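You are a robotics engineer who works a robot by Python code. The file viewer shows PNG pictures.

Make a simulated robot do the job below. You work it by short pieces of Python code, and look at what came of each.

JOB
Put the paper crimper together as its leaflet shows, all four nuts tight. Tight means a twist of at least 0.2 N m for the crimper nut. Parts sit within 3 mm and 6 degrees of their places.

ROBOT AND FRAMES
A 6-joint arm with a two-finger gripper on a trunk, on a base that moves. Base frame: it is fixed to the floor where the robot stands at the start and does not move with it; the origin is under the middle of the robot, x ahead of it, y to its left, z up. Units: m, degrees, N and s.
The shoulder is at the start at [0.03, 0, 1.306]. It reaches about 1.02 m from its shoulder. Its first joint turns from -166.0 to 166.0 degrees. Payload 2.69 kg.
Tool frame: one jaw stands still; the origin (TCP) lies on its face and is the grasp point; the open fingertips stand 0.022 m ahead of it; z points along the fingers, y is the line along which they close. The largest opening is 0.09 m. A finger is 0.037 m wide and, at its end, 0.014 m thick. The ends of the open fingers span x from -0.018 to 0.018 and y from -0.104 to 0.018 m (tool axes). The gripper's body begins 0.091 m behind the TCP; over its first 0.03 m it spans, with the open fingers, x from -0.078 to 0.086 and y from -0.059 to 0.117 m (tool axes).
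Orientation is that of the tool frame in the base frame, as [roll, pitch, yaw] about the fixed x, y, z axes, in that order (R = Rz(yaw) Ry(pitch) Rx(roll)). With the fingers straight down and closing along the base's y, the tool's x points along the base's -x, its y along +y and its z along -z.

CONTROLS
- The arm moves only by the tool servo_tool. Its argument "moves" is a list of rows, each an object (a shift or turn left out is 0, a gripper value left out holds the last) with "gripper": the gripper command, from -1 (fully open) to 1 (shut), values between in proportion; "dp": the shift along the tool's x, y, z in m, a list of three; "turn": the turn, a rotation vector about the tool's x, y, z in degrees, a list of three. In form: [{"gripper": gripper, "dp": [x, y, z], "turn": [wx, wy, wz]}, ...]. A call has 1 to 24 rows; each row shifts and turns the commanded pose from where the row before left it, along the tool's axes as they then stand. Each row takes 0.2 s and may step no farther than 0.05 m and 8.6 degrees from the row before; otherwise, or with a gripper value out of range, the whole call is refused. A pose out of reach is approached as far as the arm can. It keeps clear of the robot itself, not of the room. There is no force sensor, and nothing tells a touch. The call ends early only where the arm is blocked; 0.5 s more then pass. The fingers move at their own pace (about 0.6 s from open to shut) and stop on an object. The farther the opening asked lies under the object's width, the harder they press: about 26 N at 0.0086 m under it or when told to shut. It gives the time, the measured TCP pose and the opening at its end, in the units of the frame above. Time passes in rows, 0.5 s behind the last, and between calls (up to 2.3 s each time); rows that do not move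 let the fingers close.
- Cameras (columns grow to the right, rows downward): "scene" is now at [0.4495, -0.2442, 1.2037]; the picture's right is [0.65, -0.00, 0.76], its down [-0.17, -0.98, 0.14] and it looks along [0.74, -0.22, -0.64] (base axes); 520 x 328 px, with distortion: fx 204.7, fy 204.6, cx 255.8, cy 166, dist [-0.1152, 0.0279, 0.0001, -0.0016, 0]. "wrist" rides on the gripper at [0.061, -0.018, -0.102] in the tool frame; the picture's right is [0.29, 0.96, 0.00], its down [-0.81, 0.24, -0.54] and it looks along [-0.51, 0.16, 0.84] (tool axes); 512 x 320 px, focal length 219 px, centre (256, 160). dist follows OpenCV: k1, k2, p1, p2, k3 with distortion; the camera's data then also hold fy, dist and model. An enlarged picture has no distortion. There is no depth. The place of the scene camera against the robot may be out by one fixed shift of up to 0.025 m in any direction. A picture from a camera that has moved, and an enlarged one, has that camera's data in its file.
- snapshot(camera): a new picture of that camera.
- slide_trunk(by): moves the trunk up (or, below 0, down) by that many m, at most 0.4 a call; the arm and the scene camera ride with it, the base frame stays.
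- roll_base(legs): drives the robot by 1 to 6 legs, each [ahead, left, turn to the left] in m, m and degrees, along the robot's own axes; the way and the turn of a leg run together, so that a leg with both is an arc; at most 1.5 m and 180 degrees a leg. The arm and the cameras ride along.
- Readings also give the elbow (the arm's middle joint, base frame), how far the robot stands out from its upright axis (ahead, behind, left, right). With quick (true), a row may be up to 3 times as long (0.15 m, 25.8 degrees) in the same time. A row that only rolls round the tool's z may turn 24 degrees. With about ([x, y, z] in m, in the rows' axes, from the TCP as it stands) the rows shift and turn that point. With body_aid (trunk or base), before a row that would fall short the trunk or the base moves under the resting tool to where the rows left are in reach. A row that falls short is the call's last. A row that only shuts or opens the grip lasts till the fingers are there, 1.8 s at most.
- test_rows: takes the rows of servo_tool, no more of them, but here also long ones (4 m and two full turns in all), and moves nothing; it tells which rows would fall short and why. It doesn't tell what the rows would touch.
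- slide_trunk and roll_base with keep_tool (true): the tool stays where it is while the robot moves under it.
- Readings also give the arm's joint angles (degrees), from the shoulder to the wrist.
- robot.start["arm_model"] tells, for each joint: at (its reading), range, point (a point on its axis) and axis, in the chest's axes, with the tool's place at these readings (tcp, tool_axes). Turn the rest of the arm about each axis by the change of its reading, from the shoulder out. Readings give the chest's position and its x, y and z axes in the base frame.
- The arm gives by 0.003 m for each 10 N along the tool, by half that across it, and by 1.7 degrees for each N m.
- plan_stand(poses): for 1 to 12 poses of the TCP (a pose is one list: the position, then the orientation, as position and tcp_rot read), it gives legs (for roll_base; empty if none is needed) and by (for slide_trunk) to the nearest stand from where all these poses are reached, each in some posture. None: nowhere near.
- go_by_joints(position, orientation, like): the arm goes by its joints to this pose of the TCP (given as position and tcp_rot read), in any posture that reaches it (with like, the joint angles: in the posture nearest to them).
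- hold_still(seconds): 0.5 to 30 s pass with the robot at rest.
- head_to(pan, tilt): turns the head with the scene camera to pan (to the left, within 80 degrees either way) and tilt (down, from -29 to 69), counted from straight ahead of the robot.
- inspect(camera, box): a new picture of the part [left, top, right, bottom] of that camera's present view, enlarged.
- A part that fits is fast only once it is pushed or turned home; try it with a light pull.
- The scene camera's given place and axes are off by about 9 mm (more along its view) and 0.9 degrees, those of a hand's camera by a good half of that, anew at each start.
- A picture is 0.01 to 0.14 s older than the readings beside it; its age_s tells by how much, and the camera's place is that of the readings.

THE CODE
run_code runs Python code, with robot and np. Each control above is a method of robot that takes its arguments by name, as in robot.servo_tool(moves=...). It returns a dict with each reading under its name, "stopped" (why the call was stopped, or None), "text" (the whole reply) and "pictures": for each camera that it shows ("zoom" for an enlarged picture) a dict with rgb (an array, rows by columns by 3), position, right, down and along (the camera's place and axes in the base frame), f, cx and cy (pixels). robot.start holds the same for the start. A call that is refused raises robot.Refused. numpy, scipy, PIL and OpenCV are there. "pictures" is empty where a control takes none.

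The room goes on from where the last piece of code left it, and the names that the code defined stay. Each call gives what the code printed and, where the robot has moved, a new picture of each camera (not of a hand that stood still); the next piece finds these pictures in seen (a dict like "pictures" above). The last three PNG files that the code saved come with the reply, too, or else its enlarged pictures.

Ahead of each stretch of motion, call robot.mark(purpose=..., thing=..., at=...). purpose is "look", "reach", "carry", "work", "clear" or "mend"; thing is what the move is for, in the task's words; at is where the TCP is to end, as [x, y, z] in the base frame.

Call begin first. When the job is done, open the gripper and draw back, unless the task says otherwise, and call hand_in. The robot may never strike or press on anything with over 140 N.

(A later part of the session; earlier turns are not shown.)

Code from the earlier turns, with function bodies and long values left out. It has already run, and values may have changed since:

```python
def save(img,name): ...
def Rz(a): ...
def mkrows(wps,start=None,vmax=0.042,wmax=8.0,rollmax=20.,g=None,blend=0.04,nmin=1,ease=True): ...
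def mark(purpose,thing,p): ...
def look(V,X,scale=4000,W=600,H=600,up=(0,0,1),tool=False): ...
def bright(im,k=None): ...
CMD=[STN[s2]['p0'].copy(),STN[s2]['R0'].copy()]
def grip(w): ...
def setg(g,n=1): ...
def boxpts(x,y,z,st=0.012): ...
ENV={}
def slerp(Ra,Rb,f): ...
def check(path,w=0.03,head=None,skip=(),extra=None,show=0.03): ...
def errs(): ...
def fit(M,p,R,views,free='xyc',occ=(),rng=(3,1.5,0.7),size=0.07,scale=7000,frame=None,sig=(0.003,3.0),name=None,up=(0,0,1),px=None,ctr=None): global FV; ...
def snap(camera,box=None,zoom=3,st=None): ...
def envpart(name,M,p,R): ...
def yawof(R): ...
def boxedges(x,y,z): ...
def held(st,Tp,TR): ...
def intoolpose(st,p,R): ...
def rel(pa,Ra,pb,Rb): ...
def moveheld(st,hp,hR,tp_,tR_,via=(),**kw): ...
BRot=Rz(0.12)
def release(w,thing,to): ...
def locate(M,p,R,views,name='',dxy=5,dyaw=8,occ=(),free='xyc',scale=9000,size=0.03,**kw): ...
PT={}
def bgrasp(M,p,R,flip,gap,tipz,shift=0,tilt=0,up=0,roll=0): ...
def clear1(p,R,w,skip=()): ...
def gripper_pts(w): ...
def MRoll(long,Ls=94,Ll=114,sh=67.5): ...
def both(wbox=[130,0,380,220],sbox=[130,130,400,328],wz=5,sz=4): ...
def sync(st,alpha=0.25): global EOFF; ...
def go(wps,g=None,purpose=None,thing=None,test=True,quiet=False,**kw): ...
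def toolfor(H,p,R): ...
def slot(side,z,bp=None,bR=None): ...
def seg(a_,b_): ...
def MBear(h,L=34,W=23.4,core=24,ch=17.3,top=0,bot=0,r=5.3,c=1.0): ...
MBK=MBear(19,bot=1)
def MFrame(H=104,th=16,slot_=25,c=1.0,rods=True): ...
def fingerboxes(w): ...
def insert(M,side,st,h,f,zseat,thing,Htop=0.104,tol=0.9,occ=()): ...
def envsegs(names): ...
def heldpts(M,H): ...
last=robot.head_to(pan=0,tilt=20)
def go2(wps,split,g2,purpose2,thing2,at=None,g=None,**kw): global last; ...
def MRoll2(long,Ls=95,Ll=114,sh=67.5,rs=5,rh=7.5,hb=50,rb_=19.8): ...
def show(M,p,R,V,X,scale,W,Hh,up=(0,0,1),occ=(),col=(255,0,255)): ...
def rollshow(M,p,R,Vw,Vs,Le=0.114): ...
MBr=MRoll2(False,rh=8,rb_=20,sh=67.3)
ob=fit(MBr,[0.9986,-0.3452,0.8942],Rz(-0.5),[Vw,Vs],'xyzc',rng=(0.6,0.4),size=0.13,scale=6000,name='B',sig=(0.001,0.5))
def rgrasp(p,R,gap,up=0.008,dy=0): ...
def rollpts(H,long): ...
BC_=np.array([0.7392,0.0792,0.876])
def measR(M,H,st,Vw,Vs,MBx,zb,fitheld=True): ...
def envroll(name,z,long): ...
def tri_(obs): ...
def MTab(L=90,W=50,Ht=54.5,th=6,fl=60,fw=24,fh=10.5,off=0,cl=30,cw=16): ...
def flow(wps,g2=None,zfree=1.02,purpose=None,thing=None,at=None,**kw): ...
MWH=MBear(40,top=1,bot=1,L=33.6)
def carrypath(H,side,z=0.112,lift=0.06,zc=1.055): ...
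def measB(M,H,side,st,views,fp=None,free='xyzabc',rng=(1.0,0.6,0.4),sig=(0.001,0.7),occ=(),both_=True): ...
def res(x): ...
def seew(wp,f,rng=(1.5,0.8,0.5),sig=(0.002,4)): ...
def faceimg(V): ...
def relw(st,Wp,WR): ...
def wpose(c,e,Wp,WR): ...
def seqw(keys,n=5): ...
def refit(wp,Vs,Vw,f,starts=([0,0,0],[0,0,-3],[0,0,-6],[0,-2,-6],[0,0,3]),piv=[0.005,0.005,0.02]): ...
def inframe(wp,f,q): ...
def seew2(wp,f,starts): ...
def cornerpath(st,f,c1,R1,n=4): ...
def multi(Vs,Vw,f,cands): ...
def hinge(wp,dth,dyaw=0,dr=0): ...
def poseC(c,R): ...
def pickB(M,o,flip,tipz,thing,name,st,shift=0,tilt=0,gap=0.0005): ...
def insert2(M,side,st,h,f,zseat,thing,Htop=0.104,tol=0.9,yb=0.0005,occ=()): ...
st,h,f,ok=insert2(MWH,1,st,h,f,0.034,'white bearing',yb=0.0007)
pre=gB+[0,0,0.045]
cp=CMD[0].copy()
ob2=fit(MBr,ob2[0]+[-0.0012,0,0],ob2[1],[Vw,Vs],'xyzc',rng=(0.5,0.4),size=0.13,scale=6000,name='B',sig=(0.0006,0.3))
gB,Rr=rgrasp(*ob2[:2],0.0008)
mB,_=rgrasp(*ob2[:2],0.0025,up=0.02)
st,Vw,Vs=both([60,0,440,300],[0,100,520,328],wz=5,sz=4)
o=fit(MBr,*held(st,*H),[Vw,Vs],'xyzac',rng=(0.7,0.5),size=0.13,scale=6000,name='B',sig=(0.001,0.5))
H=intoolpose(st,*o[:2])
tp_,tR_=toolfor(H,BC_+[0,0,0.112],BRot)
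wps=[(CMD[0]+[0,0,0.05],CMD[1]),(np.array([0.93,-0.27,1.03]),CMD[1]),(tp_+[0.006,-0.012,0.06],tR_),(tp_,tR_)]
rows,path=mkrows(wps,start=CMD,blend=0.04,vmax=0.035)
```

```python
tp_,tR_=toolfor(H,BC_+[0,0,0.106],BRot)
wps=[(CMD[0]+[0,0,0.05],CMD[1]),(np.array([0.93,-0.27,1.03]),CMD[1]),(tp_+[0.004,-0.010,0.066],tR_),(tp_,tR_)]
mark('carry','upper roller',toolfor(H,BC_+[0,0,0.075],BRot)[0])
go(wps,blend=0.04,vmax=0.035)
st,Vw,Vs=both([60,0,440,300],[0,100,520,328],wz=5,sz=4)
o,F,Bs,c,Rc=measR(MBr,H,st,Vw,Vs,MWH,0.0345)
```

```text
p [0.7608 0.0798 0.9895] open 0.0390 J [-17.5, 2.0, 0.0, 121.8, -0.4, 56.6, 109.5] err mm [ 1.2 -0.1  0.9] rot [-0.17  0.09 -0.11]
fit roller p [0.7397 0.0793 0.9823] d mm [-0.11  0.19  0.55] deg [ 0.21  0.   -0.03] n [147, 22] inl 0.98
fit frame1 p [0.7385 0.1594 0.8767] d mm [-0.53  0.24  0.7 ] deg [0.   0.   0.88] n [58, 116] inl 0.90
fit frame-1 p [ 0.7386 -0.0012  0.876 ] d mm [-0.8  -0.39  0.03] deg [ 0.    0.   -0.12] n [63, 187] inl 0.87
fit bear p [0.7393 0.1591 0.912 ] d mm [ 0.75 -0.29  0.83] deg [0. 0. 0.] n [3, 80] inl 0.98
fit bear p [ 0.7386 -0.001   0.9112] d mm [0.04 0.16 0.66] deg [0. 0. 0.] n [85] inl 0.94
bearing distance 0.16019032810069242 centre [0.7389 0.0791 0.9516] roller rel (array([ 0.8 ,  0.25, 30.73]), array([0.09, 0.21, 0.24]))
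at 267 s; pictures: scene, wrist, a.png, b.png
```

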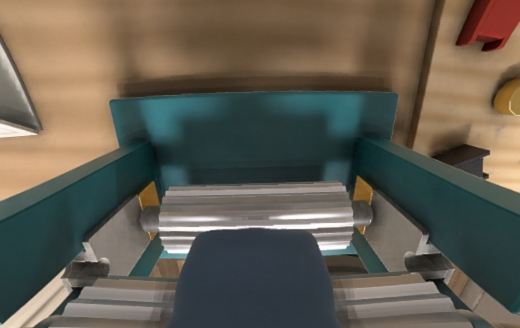

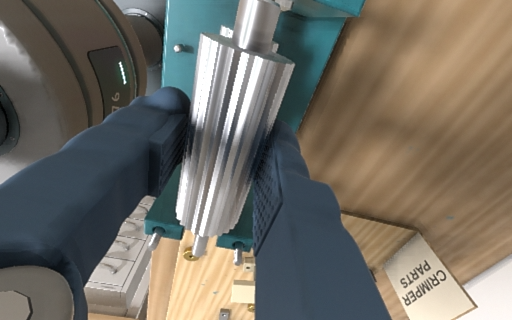

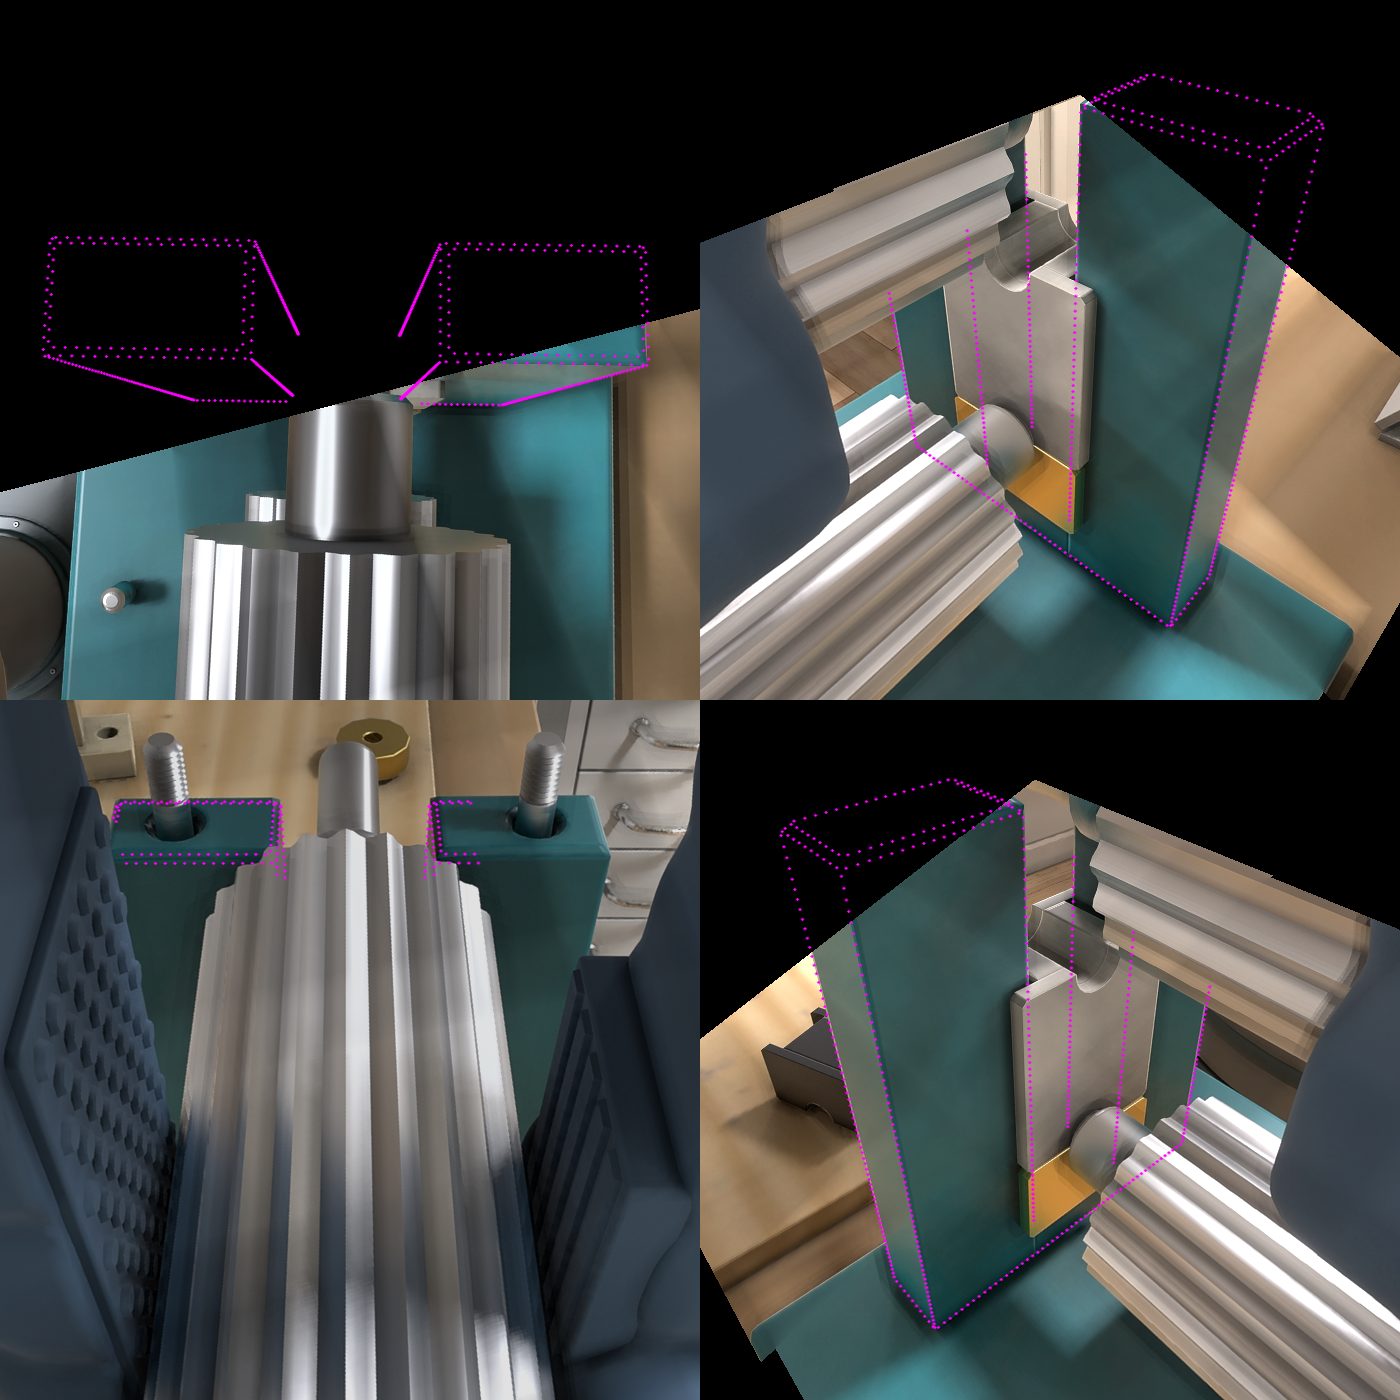

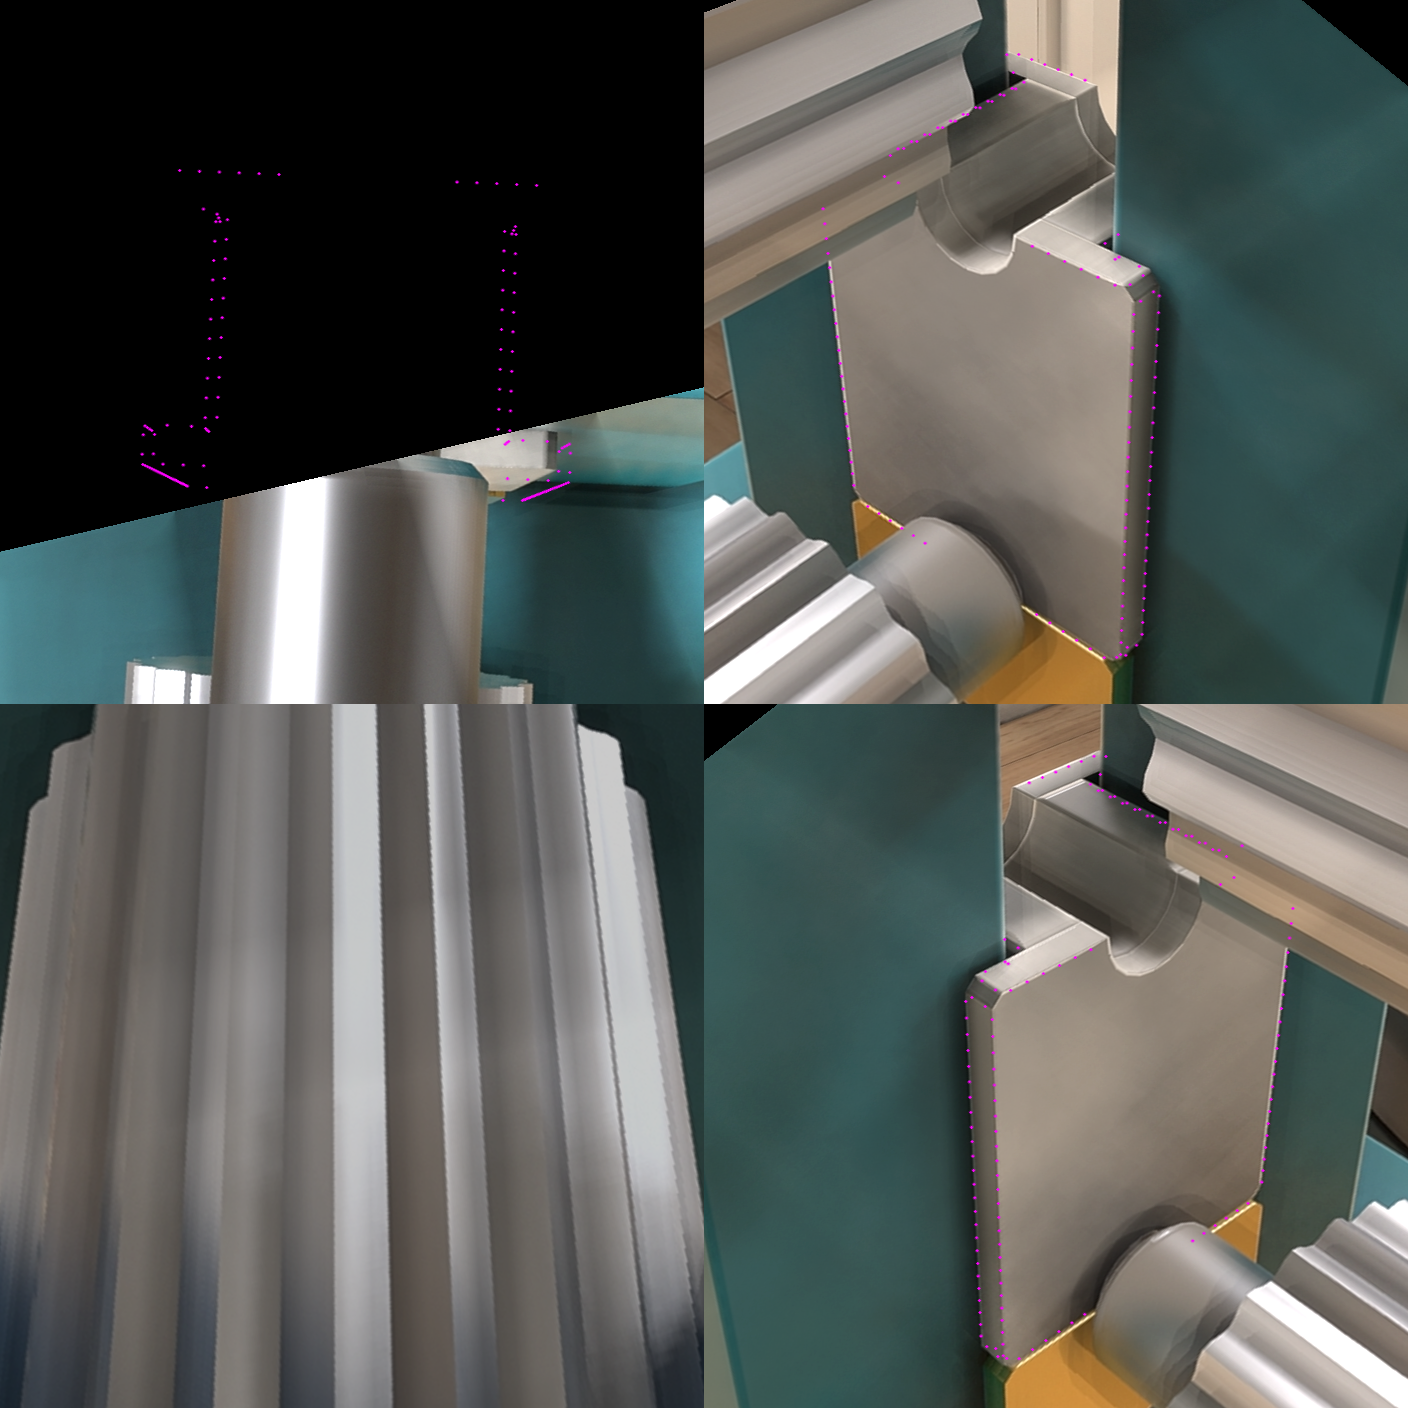

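```python
H=intoolpose(st,*o[:2]); c=np.array([0.7387,0.0795,0.9512]); Rc=Rz(0.1)
moveheld(st,*o[:2],c+[0,0,0.0105],Rc,vmax=0.012,purpose='carry',thing='upper roller'); errs()
st,Vw,Vs=both([60,0,440,300],[0,100,520,328],wz=5,sz=4)
o,F,Bs,c2,Rc2=measR(MBr,H,st,Vw,Vs,MWH,0.0345); print(rel(*o[:2],c,Rc))
save(show(MBr,*o[:2],Vw,c+[0,0.066,0.005],16000,1000,700,up=(0,1,0)),'a.png')
```

```text
p [0.759  0.0794 0.9677] open 0.0390 J [-17.5, 3.4, 0.0, 123.9, -0.5, 53.1, 109.7] err mm [-0.3 -0.7  0. ] rot [ 0.04  0.09 -0.22]
settled err mm [-0.6 -0.6 -0.4] rot [-0.03  0.21 -0.23]
fit roller p [0.738  0.079  0.9616] d mm [-0.03  0.01  0.21] deg [-0.05  0.    0.  ] n [156, 22] inl 0.95
fit frame1 p [0.7382 0.1597 0.8759] d mm [-0.83  0.45 -0.07] deg [0.   0.   0.87] n [65, 104] inl 0.92
fit frame-1 p [ 0.7393 -0.0011  0.8761] d mm [-0.12 -0.3   0.08] deg [0.   0.   0.01] n [76, 93] inl 0.90
fit bear p [0.7387 0.1597 0.9105] d mm [0.49 0.04 0.08] deg [0. 0. 0.] n [3, 47] inl 0.98
fit bear p [ 0.7394 -0.001   0.9108] d mm [0.18 0.12 0.21] deg [0. 0. 0.] n [7, 32] inl 0.95
bearing distance 0.16067138659672184 centre [0.7391 0.0794 0.9506] roller rel (array([-1.02, -0.32, 10.96]), array([-0.08,  0.21, -0.39]))
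(array([-0.66, -0.47, 10.4 ]), array([-0.08,  0.21, -0.23]))
at 268 s; pictures: scene, wrist, b.png, a.png
```

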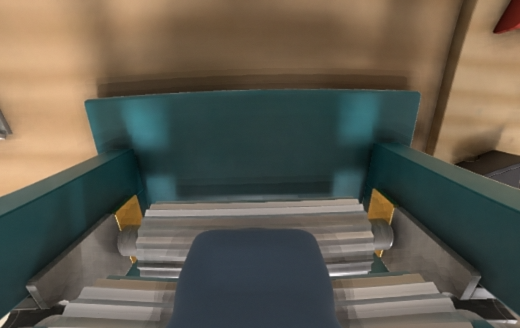

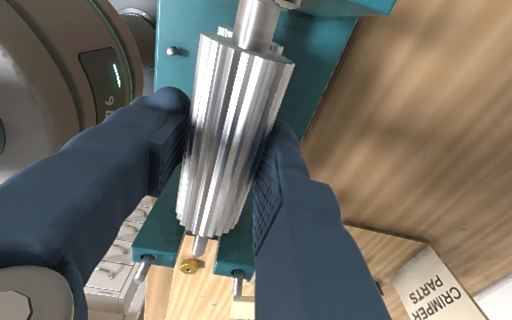

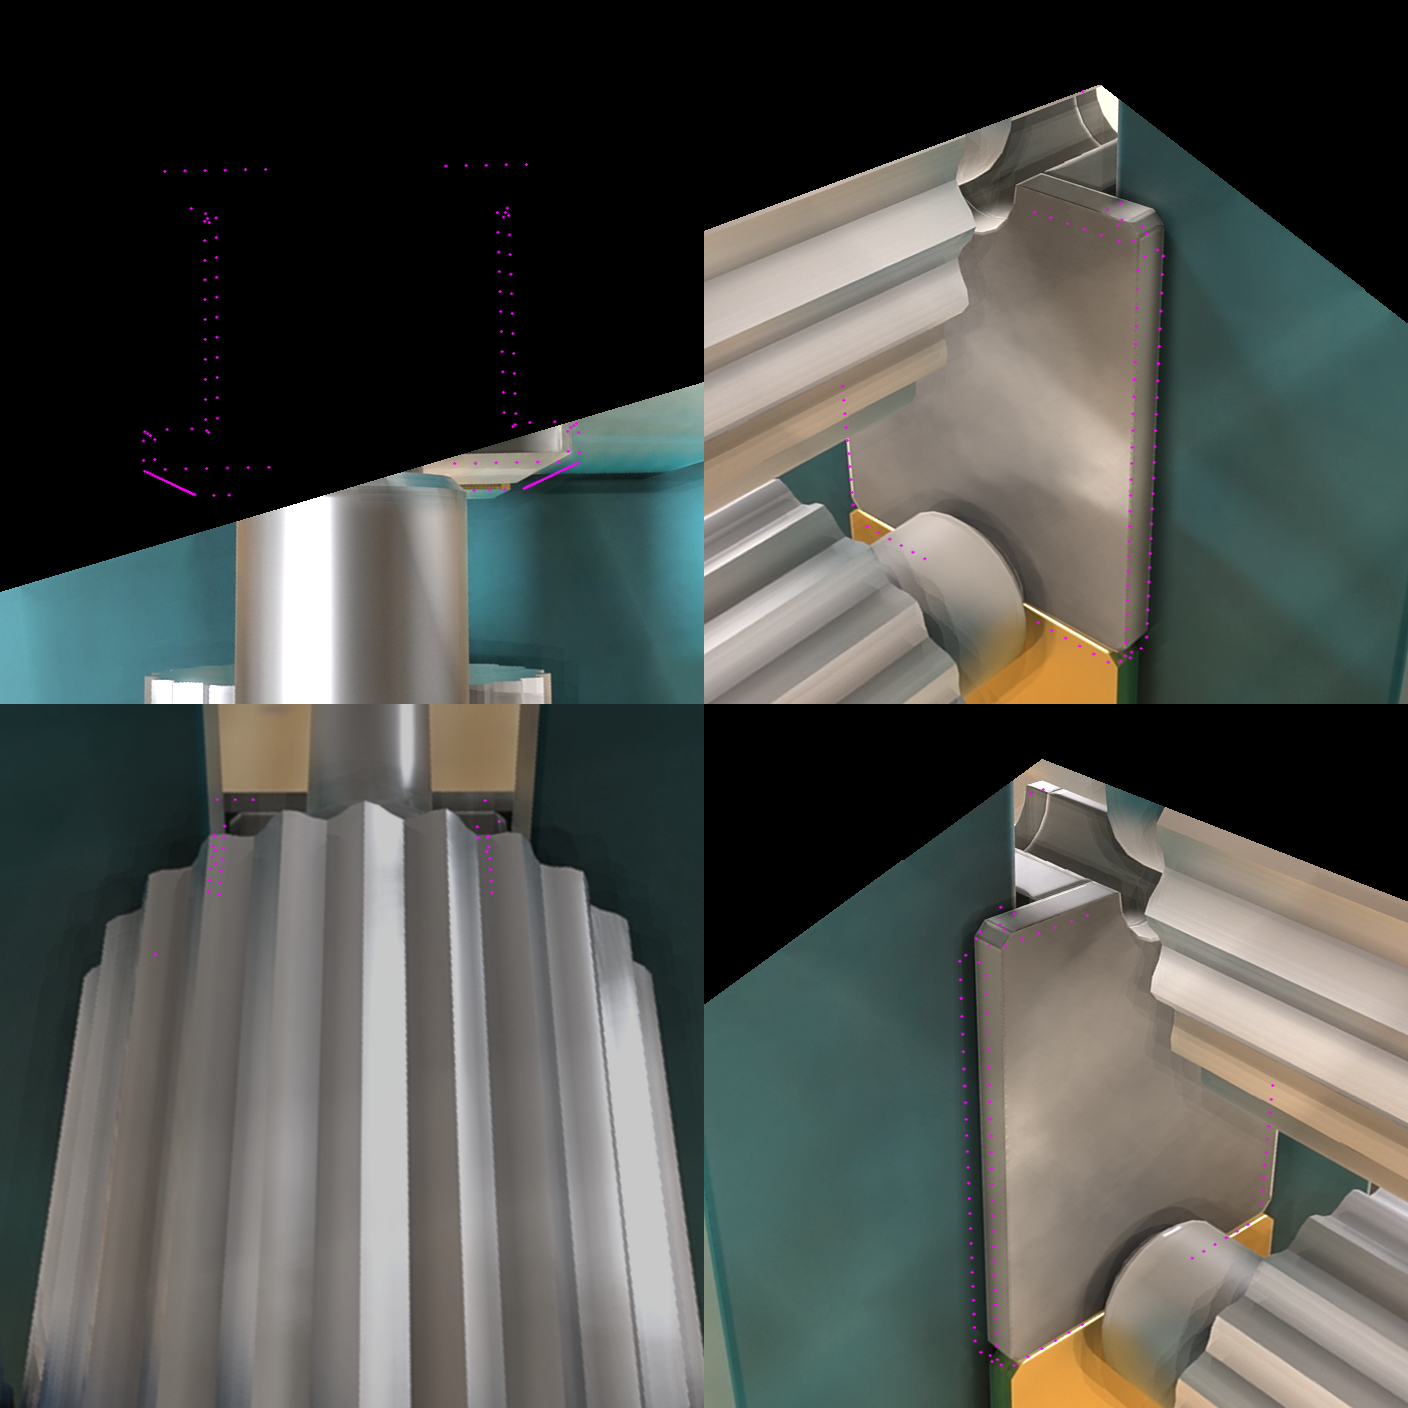

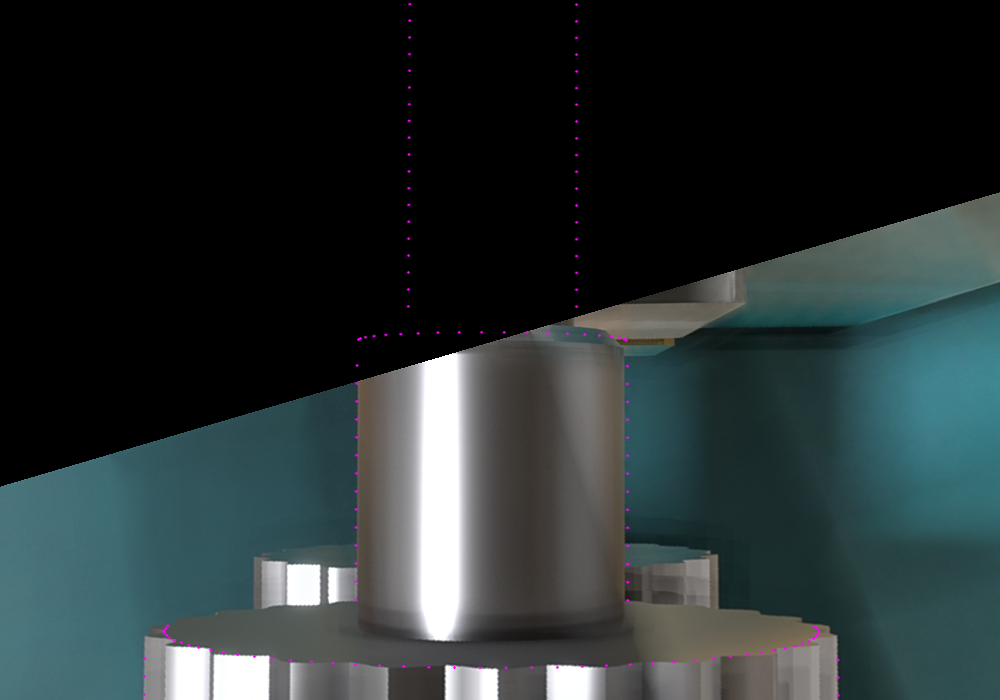

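```python
c=np.array([0.7386,0.0800,0.9515])
moveheld(st,*o[:2],c+[0,0,-0.0003],Rc,via=[(c+[0,0,0.009],Rc)],vmax=0.004,blend=0.001); errs()
st,Vw,Vs=both([60,0,440,300],[0,100,520,328],wz=5,sz=4)
o=fit(MBr,*held(st,*H),[Vw,Vs],'xyzac',rng=(0.6,0.4),size=0.13,scale=6000,name='roller',sig=(0.0004,0.3)); print(rel(*o[:2],c,Rc))
save(np.vstack([np.hstack([bright(look(Vw,c+[0,0.066,0.0],14000,800,600,up=(0,1,0))['rgb']),bright(look(Vw,c+[0,-0.085,0.0],14000,800,600)['rgb'])]),np.hstack([bright(look(Vs,c+[0.005,s_*0.065,-0.012],12000,800,600)['rgb']) for s_ in (-1,1)])]),'a.png')
```

```text
p [0.7584 0.0811 0.9569] open 0.0390 J [-17.4, 4.2, 0.0, 124.6, -0.1, 51.5, 108.9] err mm [-0.8  0.5 -0.1] rot [0.29 0.09 0.39]
settled err mm [0.  0.2 0.8] rot [0.28 0.13 0.19]
fit roller p [0.7386 0.0801 0.952 ] d mm [-0.01 -0.    0.25] deg [-0.01  0.    0.01] n [164, 17] inl 0.94
(array([0.01, 0.12, 0.54]), array([0.33, 0.13, 0.2 ]))
at 269 s; pictures: scene, wrist, a.png
```

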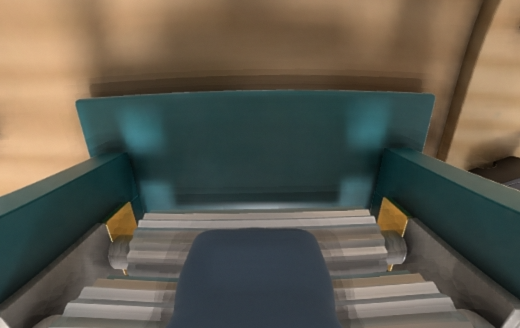

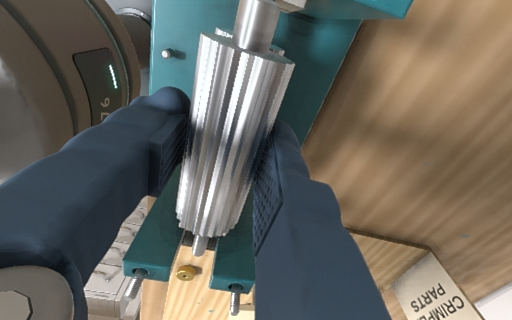

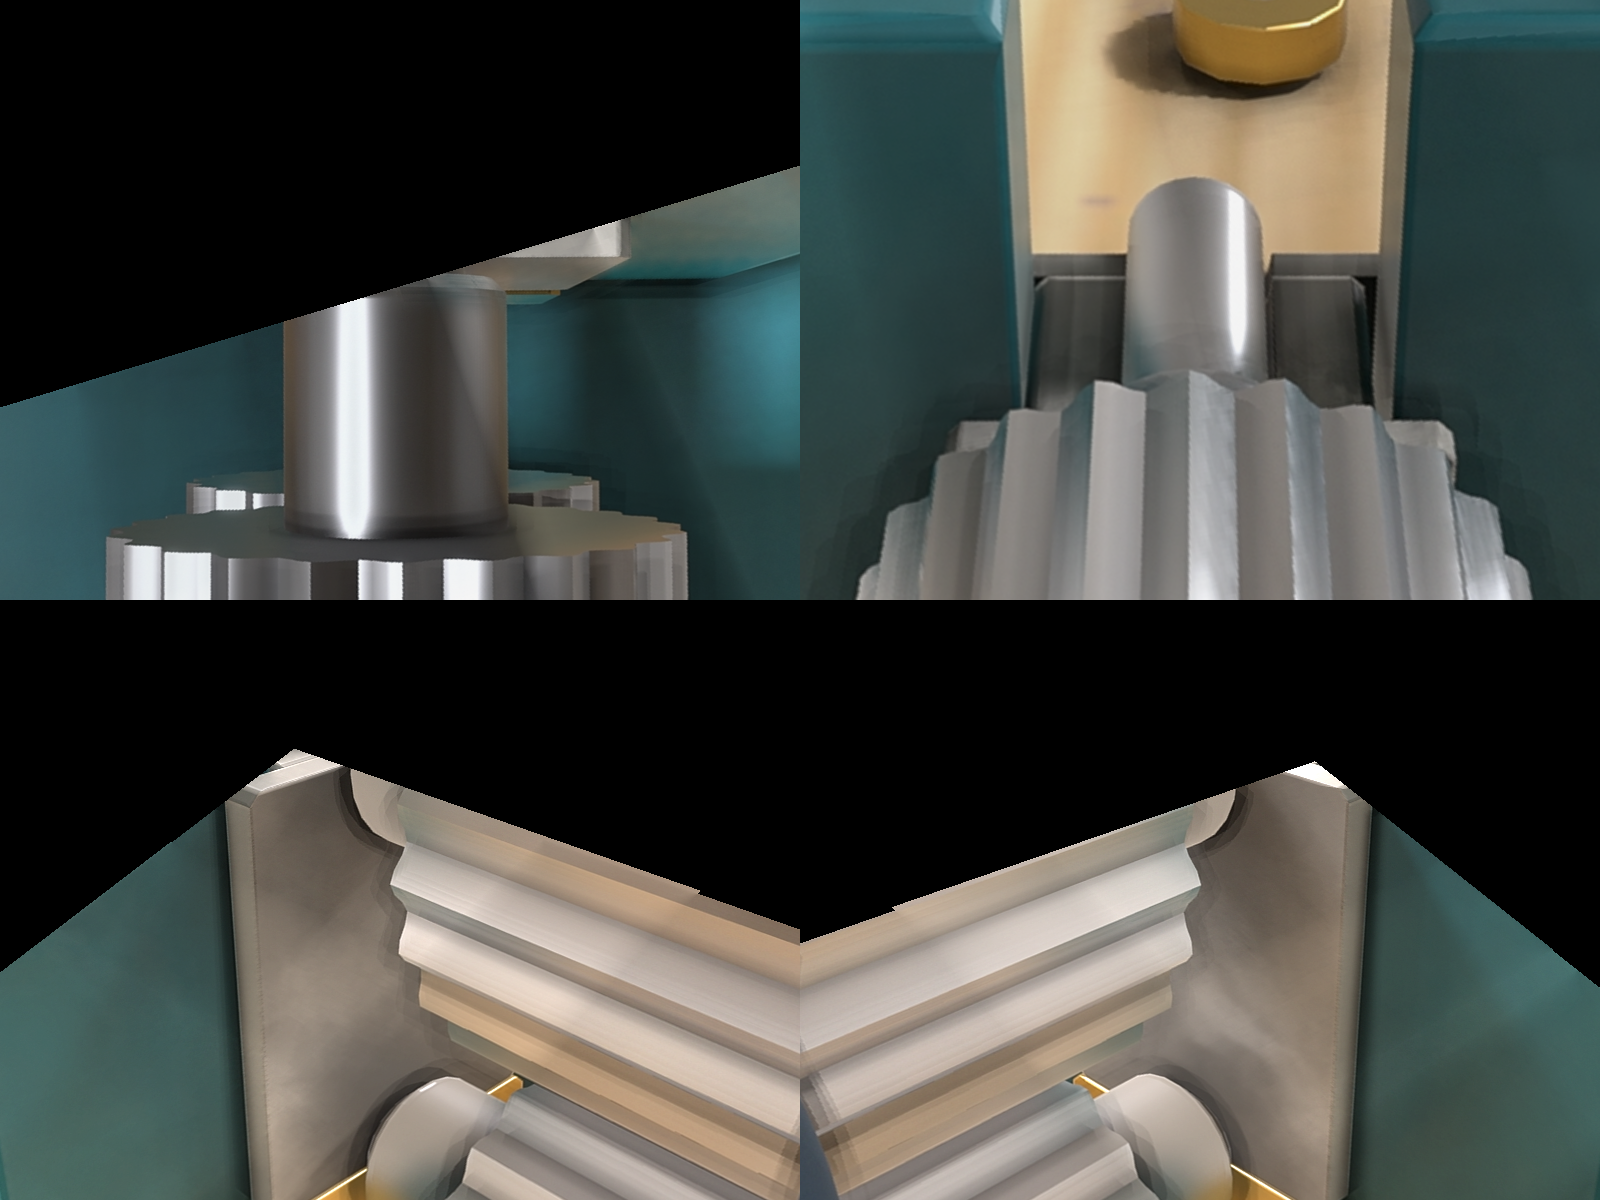

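```python
envroll('RB',0.9517,False)
def gripper_pts(w,_old=gripper_pts) :
    G=_old(w); G['body']=boxpts((-.078,.086),(-.059,.075),(-.165,-.091),.012); return G
for nm in ('black2','black1'):
    p,R=PT[nm][:2]
    for flip in (0,1):
      for tilt in ((0,10,20,-10,-20) if nm=='black2' else (0,)):
        pg,Rg=bgrasp(MBK,p,R,flip,0.002,0.0065,tilt=tilt); print(nm,flip,tilt)
        check([(pg+[0,0,u],Rg) for u in (0.03,0.015,0)],0.034,skip=[k for k in ENV if k.startswith(nm)]+['board','bench'],show=0.02)
```

```text
black2 0 0
J range [  7.   6. 129.   0.  40.  65.] [  7.   9. 131.   0.  45.  65.]
[(('body', 'rod0'), 1, 2), (('body', 'rod1'), 4, 2), (('body', 'fR:2'), 8, 2), (('body', 'fR:4'), 8, 2), (('body', 'fR:1'), 9, 2), (('body', 'fR:3'), 9, 2), (('fix', 'nutB:0'), 19, 2), (('head', 'fR:1'), 19, 2), (('head', 'fR:2'), 19, 2)]
black2 0 10
J range [ 12.   9. 126.  11.  47.  50.] [ 12.  12. 127.  12.  51.  52.]
[(('body', 'rod1'), 8, 2), (('fix', 'nutB:0'), 17, 2), (('body', 'fR:2'), 20, 2)]
black2 0 20
J range [ 18.  13. 122.  19.  54.  40.] [ 18.  16. 124.  20.  58.  42.]
[(('fix', 'nutB:0'), 15, 2)]
black2 0 -10
J range [ -0.   4. 132. -16.  37.  82.] [ -0.   7. 134. -14.  42.  84.]
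[(('body', 'fR:3'), -3, 2), (('body', 'fR:2'), -3, 2), (('body', 'fR:4'), -2, 2), (('body', 'fR:1'), -2, 2), (('body', 'rod1'), 1, 1), (('body', 'RB:c2'), 2, 2), (('body', 'RB:c0'), 2, 2), (('body', 'rod0'), 3, 1), (('body', 'RB:c1'), 3, 2), (('body', 'RB:b2'), 3, 2), (('head', 'fR:2'), 5, 2), (('head', 'fR:1'), 5, 2), (('body', 'RB:b1'), 7, 2), (('body', 'RB:b0'), 9, 2), (('head', 'rod1'), 10, 2), (('body', 'RB:s'), 11, 2), (('body', 'RB:x'), 14, 2)]
black2 0 -20
J range [ -7.   4. 134. -33.  37. 101.] [ -7.   8. 136. -30.  42. 106.]
[(('body', 'RB:b0'), -10, 2), (('body', 'RB:c2'), -8, 2), (('body', 'fR:3'), -8, 2), (('body', 'RB:b1'), -8, 2), (('body', 'fR:4'), -7, 2), (('body', 'RB:c1'), -6, 2), (('body', 'RB:b2'), -6, 2), (('body', 'fR:1'), -5, 2), (('body', 'RB:c0'), -5, 2), (('body', 'fR:2'), -4, 2), (('body', 'RB:s'), -4, 2), (('body', 'RB:x'), -1, 2), (('head', 'fR:1'), -1, 2), (('head', 'fR:2'), 1, 2), (('body', 'rod0'), 1, 0), (('body', 'rod1'), 3, 1), (('wrist', 'rod1'), 7, 2), (('fix', 'fR:1'), 7, 2), (('fix', 'fR:2'), 8, 2), (('head', 'rod1'), 9, 1), (('body', 'wR:3'), 10, 2), (('body', 'wR:2'), 11, 2), (('wrist', 'rod0'), 12, 2), (('fix', 'rod1'), 12, 1), (('body', 'wR:5'), 13, 2), (('body', 'wR:4'), 13, 2), (('fix', 'RB:x'), 14, 2), (('fix', 'wR:0'), 15, 2), (('fix', 'wR:1'), 15, 2), (('fix', 'RA:x'), 15, 2), (('body', 'wR:1'), 18, 2), (('wrist', 'fR:2'), 18, 2), (('fix', 'wR:4'), 18, 2), (('fix', 'wR:5'), 18, 2), (('wrist', 'fR:1'), 19, 2), (('body', 'wR:0'), 19, 2), (('wrist', 'fR:4'), 20, 2)]
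black2 1 0
J range [  8.   3. 133.   0.  39. 243.] [  8.   6. 135.   0.  45. 243.]
[(('body', 'rod1'), 2, 2), (('body', 'rod0'), 7, 2), (('body', 'fR:2'), 8, 2), (('body', 'fR:4'), 8, 2), (('body', 'fR:1'), 9, 2), (('body', 'fR:3'), 9, 2), (('mov', 'nutB:0'), 17, 2)]
black2 1 10
J range [  2.   1. 136. -16.  36. 261.] [  2.   4. 138. -14.  41. 263.]
[(('body', 'fR:4'), -5, 2), (('body', 'fR:3'), -4, 2), (('body', 'fR:2'), -3, 2), (('body', 'fR:1'), -2, 2), (('body', 'rod0'), 1, 1), (('body', 'rod1'), 3, 2), (('body', 'RB:c0'), 8, 2), (('body', 'RB:c2'), 8, 2), (('body', 'RB:c1'), 10, 2), (('body', 'RB:b2'), 11, 2), (('body', 'RB:b0'), 13, 2), (('body', 'RB:s'), 13, 2), (('body', 'RB:b1'), 14, 2), (('body', 'RB:x'), 16, 2), (('mov', 'nutB:0'), 19, 2)]
black2 1 20
J range [ -6.   0. 138. -34.  36. 281.] [ -6.   4. 140. -31.  41. 286.]
[(('body', 'RB:c2'), -8, 2), (('body', 'RB:b0'), -7, 2), (('body', 'fR:1'), -7, 2), (('body', 'fR:2'), -6, 2), (('body', 'fR:3'), -5, 2), (('body', 'RB:s'), -5, 2), (('body', 'RB:c0'), -5, 2), (('body', 'RB:b2'), -5, 2), (('body', 'RB:b1'), -4, 2), (('body', 'RB:c1'), -4, 2), (('body', 'fR:4'), -4, 2), (('body', 'RB:x'), -2, 2), (('body', 'rod0'), 0, 0), (('body', 'rod1'), 2, 1), (('mov', 'fR:1'), 6, 2), (('wrist', 'rod0'), 6, 2), (('mov', 'fR:2'), 7, 2), (('body', 'wR:3'), 11, 2), (('body', 'wR:2'), 11, 2), (('mov', 'rod1'), 11, 1), (('body', 'wR:5'), 12, 2), (('body', 'wR:4'), 13, 2), (('mov', 'wR:0'), 17, 2), (('mov', 'wR:1'), 17, 2), (('body', 'wR:1'), 17, 2), (('body', 'wR:0'), 18, 2), (('wrist', 'fR:4'), 18, 2), (('fix', 'RA:x'), 19, 2), (('wrist', 'fR:3'), 19, 2)]
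black2 1 -10
J range [ 15.   6. 130.  11.  46. 228.] [ 15.   9. 131.  12.  51. 229.]
[(('body', 'rod1'), 10, 2), (('mov', 'nutB:0'), 16, 2), (('body', 'fR:2'), 20, 2)]
black2 1 -20
J range [ 20.  10. 126.  19.  53. 218.] [ 20.  13. 128.  20.  58. 220.]
[(('mov', 'nutB:0'), 13, 2)]
black1 0 0
J range [11. 38. 78.  0. 60. 16.] [11. 40. 80.  0. 64. 16.]
[(('fix', 'sign'), 0, 0), (('fix', 'wheel:0'), 4, 0), (('head', 'sign'), 6, 2), (('mov', 'wheel:0'), 15, 0)]
black1 1 0
J range [ 13.  37.  80.   0.  60. 194.] [ 13.  39.  81.   0.  63. 194.]
[(('mov', 'sign'), -4, 0), (('mov', 'wheel:0'), 8, 0), (('fix', 'wheel:0'), 9, 0)]
at 269 s; pictures: none, as the robot has not moved
```

```python
p,R=PT['black2'][:2]; BK=dict(tilt=14,shift=0.001)
pg,Rg=bgrasp(MBK,p,R,0,0.004,0.0068,**BK); pre=pg+[0,-0.004,0.034]
cp=CMD[0].copy()
wps=[(cp+[0.004,0,0.075],CMD[1]),(np.array([0.765,-0.06,1.04]),slerp(CMD[1],Rg,0.9)),(pre+[0,-0.004,0.04],Rg),(pre,Rg)]
rows,path=mkrows(wps,start=(cp+[0.004,0,0.035],CMD[1]),blend=0.03); check(path,0.045,show=0.022); check([(pre+(pg-pre)*u,Rg) for u in np.linspace(0,1,5)],0.036,show=0.02)
```

```text
J range [-17.  -2. 117.  -0.  55.  47.] [ 15.  10. 124.  14.  68. 109.]
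[(('fix', 'black2:1'), 19, 8), (('mov', 'rod0'), 19, 2), (('fix', 'rod1'), 20, 2), (('fix', 'black2:2'), 20, 8)]
J range [ 15.  10. 124.  14.  50.  46.] [ 15.  14. 126.  16.  55.  47.]
[(('fix', 'board'), 3, 4), (('mov', 'board'), 3, 4), (('fix', 'black2:1'), 4, 2), (('fix', 'black2:2'), 6, 3), (('mov', 'black2:0'), 8, 4), (('mov', 'black2:2'), 10, 4), (('fix', 'bench'), 12, 4), (('mov', 'bench'), 12, 4), (('fix', 'nutB:0'), 15, 4), (('body', 'rod1'), 16, 4)]
at 269 s; pictures: none, as the robot has not moved
```

```python
release(0.05,'upper roller',cp+[0.004,0,0.035])
go([(cp+[0.0035,0,0.002],CMD[1]),(cp+[0.004,0,0.035],CMD[1])],blend=0.002,vmax=0.03)
flow(wps,grip(0.036),purpose='reach',thing='black bearing',at=pg,blend=0.03)
st,Vw,Vs=both([130,20,380,240],[130,130,420,328])
o=locate(MBK,p,R,[Vw,Vs],'black2',dxy=3,dyaw=4,free='xyzc',size=0.035); print(yawof(o[1])); save(o[2],'a.png')
```

```text
p [0.7594 0.0801 0.9565] open 0.0500 J [-17.4, 4.1, 0.0, 125.0, -0.3, 50.9, 109.1] err mm [ 0.2 -0.5 -0.5] rot [ 0.29 -0.31  0.39]
p [0.763  0.0805 0.9925] open 0.0500 J [-17.3, 1.8, 0.0, 121.3, -0.2, 56.7, 108.9] err mm [-0.2 -0.1  0.5] rot [ 0.29 -0.41  0.29]
p [ 0.7704 -0.0825  0.9294] open 0.0360 J [14.6, 9.6, 0.0, 124.2, 14.5, 54.4, 47.7] err mm [-1.2  0.3 -1. ] rot [-0.09 -0.34 -0.13]
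fit black2 (coarse [-0.5 -0.5], yaw -69.9) p [ 0.7534 -0.079   0.8684] d mm [-0.08  0.01  0.05] deg [0.  0.  0.5] n [116, 43] inl 0.93
-69.45076039339448
at 274 s; pictures: scene, wrist, a.png
```

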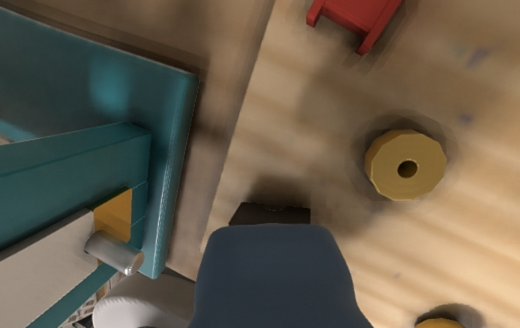

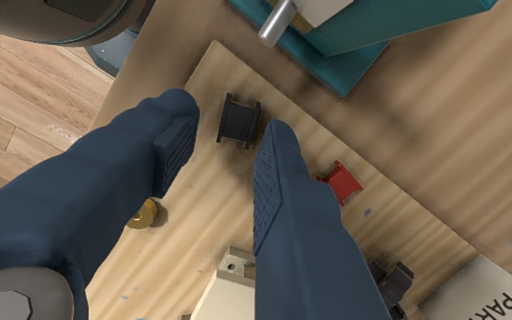

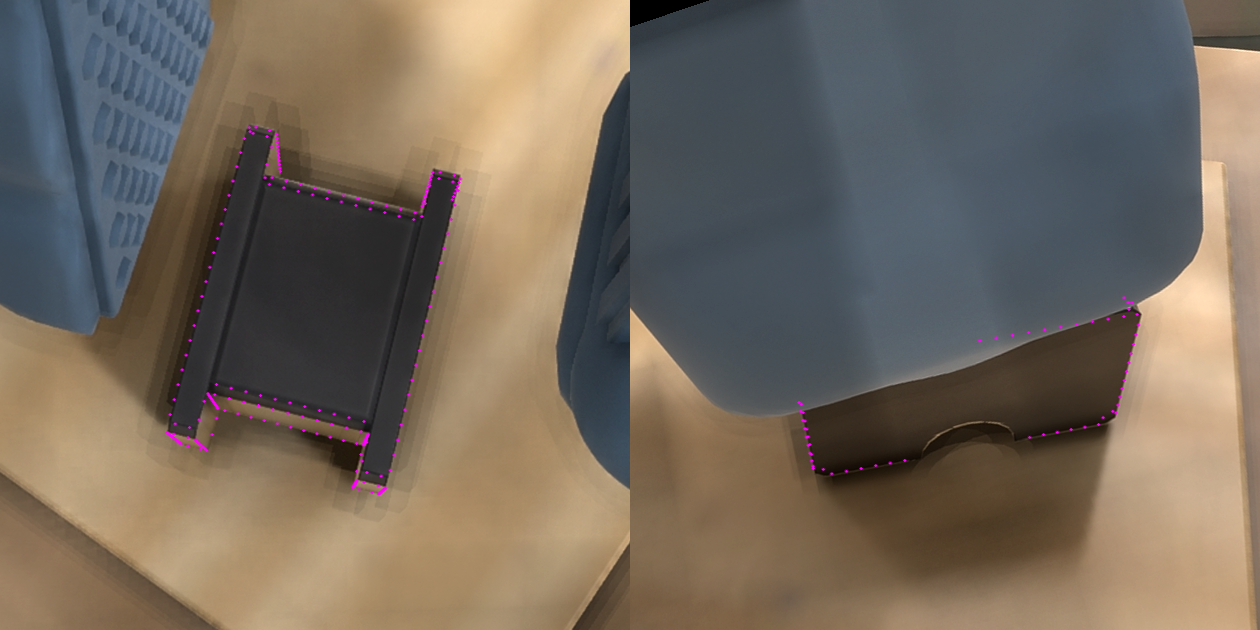

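```python
Vshaft=(snap('wrist',[230,0,350,80],zoom=6,st=st),snap('scene',[60,190,190,310],zoom=6,st=st)); VnutB=snap('scene',[340,100,470,230],zoom=6,st=st)
st,H=pickB(MBK,o,0,0.0065,'black bearing','black2',st,**BK)
def carrypath(H,side,z=0.112,lift=0.06,zc=1.055,flip=0,mid=(0.25,0.5)):
    ps,Rs=slot(side,z,BC_); tp_,tR_=toolfor(H,ps,Rs@Rz(180*flip)); cp=CMD[0]
    zc=max(zc,tp_[2]+0.028)
    m=np.r_[cp[:2]*(1-mid[0])+tp_[:2]*mid[0],zc]
    return [(cp+[0,0,lift],CMD[1]),(m,slerp(CMD[1],tR_,mid[1])),(np.r_[tp_[:2]+0.006*(cp-tp_)[:2]/np.linalg.norm((cp-tp_)[:2]),zc],tR_),(tp_,tR_)]
wps=carrypath(H,-1,z=0.112,lift=0.08,zc=1.045,mid=(0.1,0.55)); rows,path=mkrows(wps,start=CMD,blend=0.03,vmax=0.035); check(path,0.023,extra=heldpts(MBK,H),show=0.022)
save(np.hstack([bright(look(V,[0.7387,-0.025,0.9105],14000,700,600)['rgb']) for V in Vshaft]),'b.png')
```

```text
p [ 0.7689 -0.0791  0.897 ] open 0.0360 J [14.5, 12.6, 0.0, 126.5, 15.7, 49.7, 45.3] err mm [1.2 1.2 0.8] rot [ 0.26 -0.11  0.  ]
settled err mm [0.9 0.4 0.9] rot [ 0.14 -0.01  0.16]
p [ 0.7683 -0.0789  0.8969] open 0.0223 J [14.5, 12.5, 0.0, 126.6, 15.7, 49.7, 45.3] err mm [0.6 1.5 0.7] rot [ 0.26 -0.11  0.2 ]
fit held p [ 0.7545 -0.0782  0.8688] d mm [ 0.46  0.03 -0.34] deg [ 0.23  0.05 -0.15] n [113] inl 0.95
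in hand [-0.0008 -0.0121  0.0288] [ 0.0028 14.1202  0.2154]
J range [ -6.   3. 112.   2.  53.   6.] [ 15.  11. 125.  15.  78.  48.]
[(('held', 'fR:4'), 8, 12), (('held', 'fR:2'), 8, 12), (('held', 'fR:3'), 9, 12), (('held', 'fR:1'), 9, 12), (('held', 'rod1'), 10, 12), (('held', 'rod0'), 11, 12), (('fix', 'rod1'), 12, 12), (('fix', 'fR:2'), 12, 12), (('fix', 'fR:1'), 13, 12), (('mov', 'rod1'), 14, 12), (('fix', 'rod0'), 15, 12), (('mov', 'fR:2'), 16, 12), (('mov', 'fR:1'), 17, 12), (('held', 'board'), 19, 0), (('fix', 'fR:4'), 19, 12), (('fix', 'fR:3'), 19, 12), (('mov', 'rod0'), 20, 12), (('fix', 'board'), 21, 0), (('mov', 'fR:4'), 22, 12), (('mov', 'fR:3'), 22, 12)]
at 276 s; pictures: scene, wrist, a.png, b.png
```

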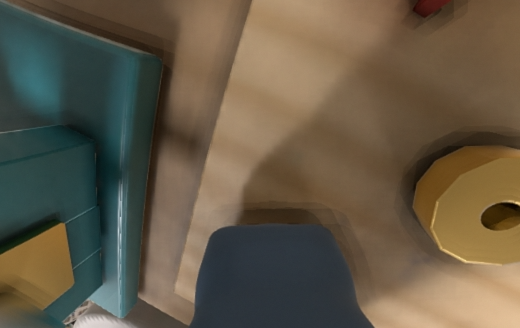

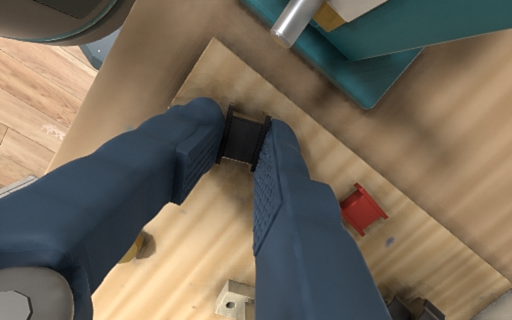

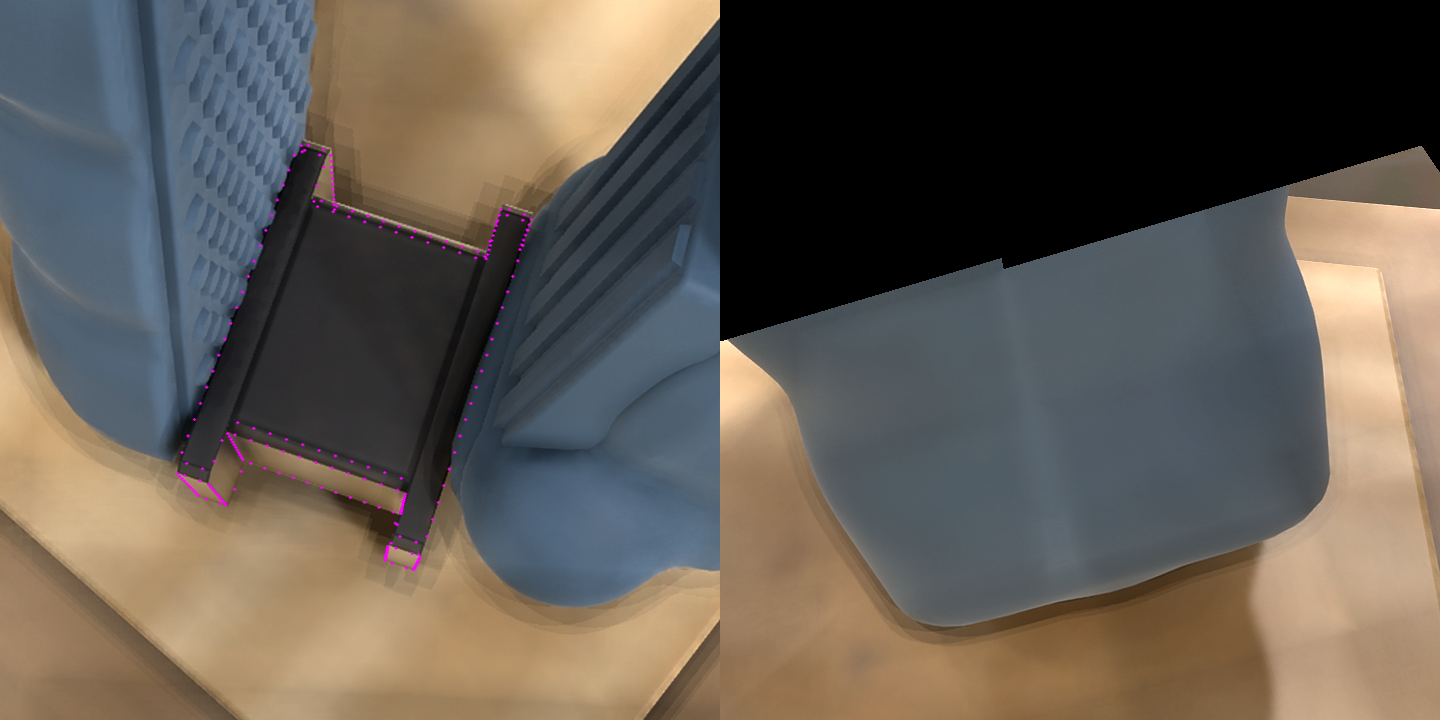

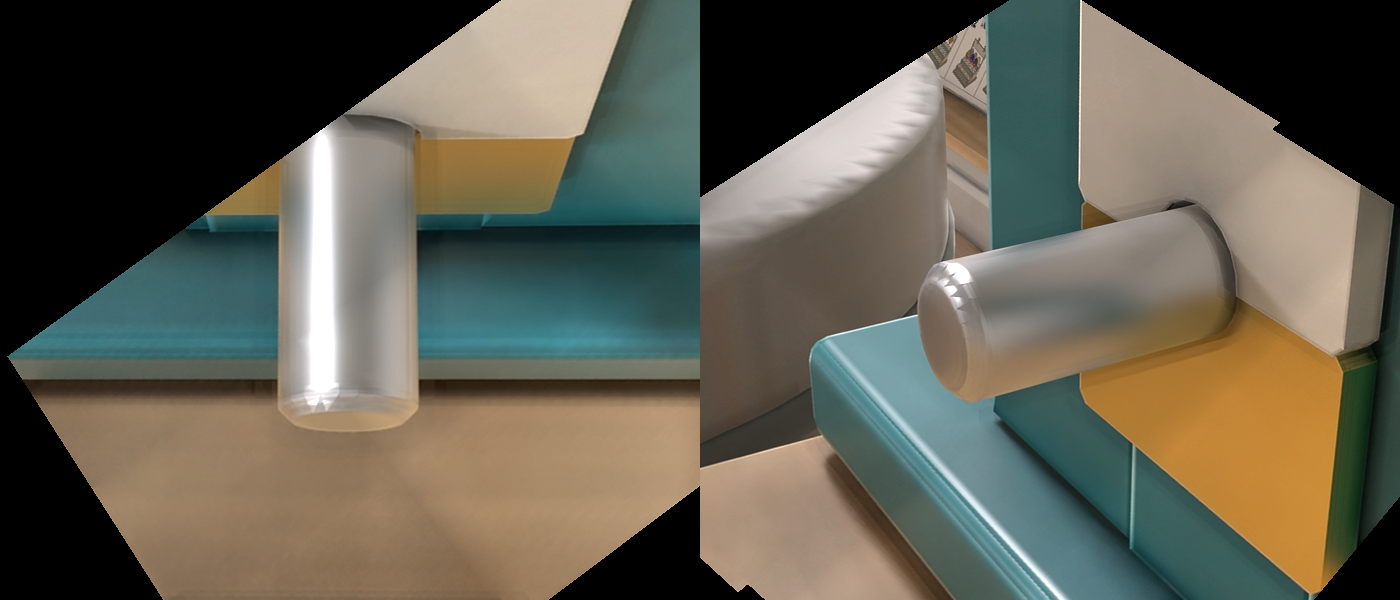

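```python
mark('carry','black bearing',toolfor(H,*slot(-1,0.078,BC_))[0])
go(wps,blend=0.03,vmax=0.035)
st,Vw,Vs=both([150,40,340,220],[150,150,420,328]); h,f=measB(MBK,H,-1,st,[Vw,Vs],sig=(0.001,1),rng=(1.5,1,0.5))
H=intoolpose(st,*h[:2]); print(H[0]); check([toolfor(H,*slot(-1,z,BC_)) for z in (0.1,0.079)],0.023,show=0.006)
```

```text
p [0.7451 0.0114 1.0173] open 0.0223 J [-6.0, 3.9, 0.0, 115.9, 2.4, 74.3, 6.1] err mm [-0.5  0.2  1.1] rot [0.37 0.28 0.48]
fit held p [ 0.7391 -0.0008  0.9897] d mm [ 0.2  -0.04 -0.62] deg [ 0.13 -0.04 -0.1 ] n [115, 6] inl 0.98
fit frame p [ 0.7396 -0.0014  0.8768] d mm [ 0.23 -0.59  0.81] deg [0.  0.  0.6] n [157, 271] inl 0.93
part rel. to frame (array([ -0.46,   0.63, 112.91]), array([ 0.06,  0.19, -0.08]))
[-0.0006 -0.0121  0.0282]
J range [ -6.   5. 117.   2.  69.   6.] [ -6.   6. 119.   2.  72.   6.]
[(('fix', 'RB:s'), 0, 1), (('mov', 'fR:1'), 3, 1), (('fix', 'RB:x'), 4, 1), (('fix', 'fR:1'), 4, 1), (('fix', 'fR:3'), 4, 1), (('mov', 'fR:2'), 4, 1), (('fix', 'fR:2'), 5, 1), (('mov', 'fR:3'), 5, 1), (('fix', 'fR:4'), 5, 1), (('mov', 'RB:x'), 5, 1), (('fix', 'RB:c0'), 6, 1), (('fix', 'RB:c2'), 6, 1), (('fix', 'RB:c1'), 6, 1), (('fix', 'RB:b2'), 6, 1)]
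at 279 s; pictures: scene, wrist, fit.png
```

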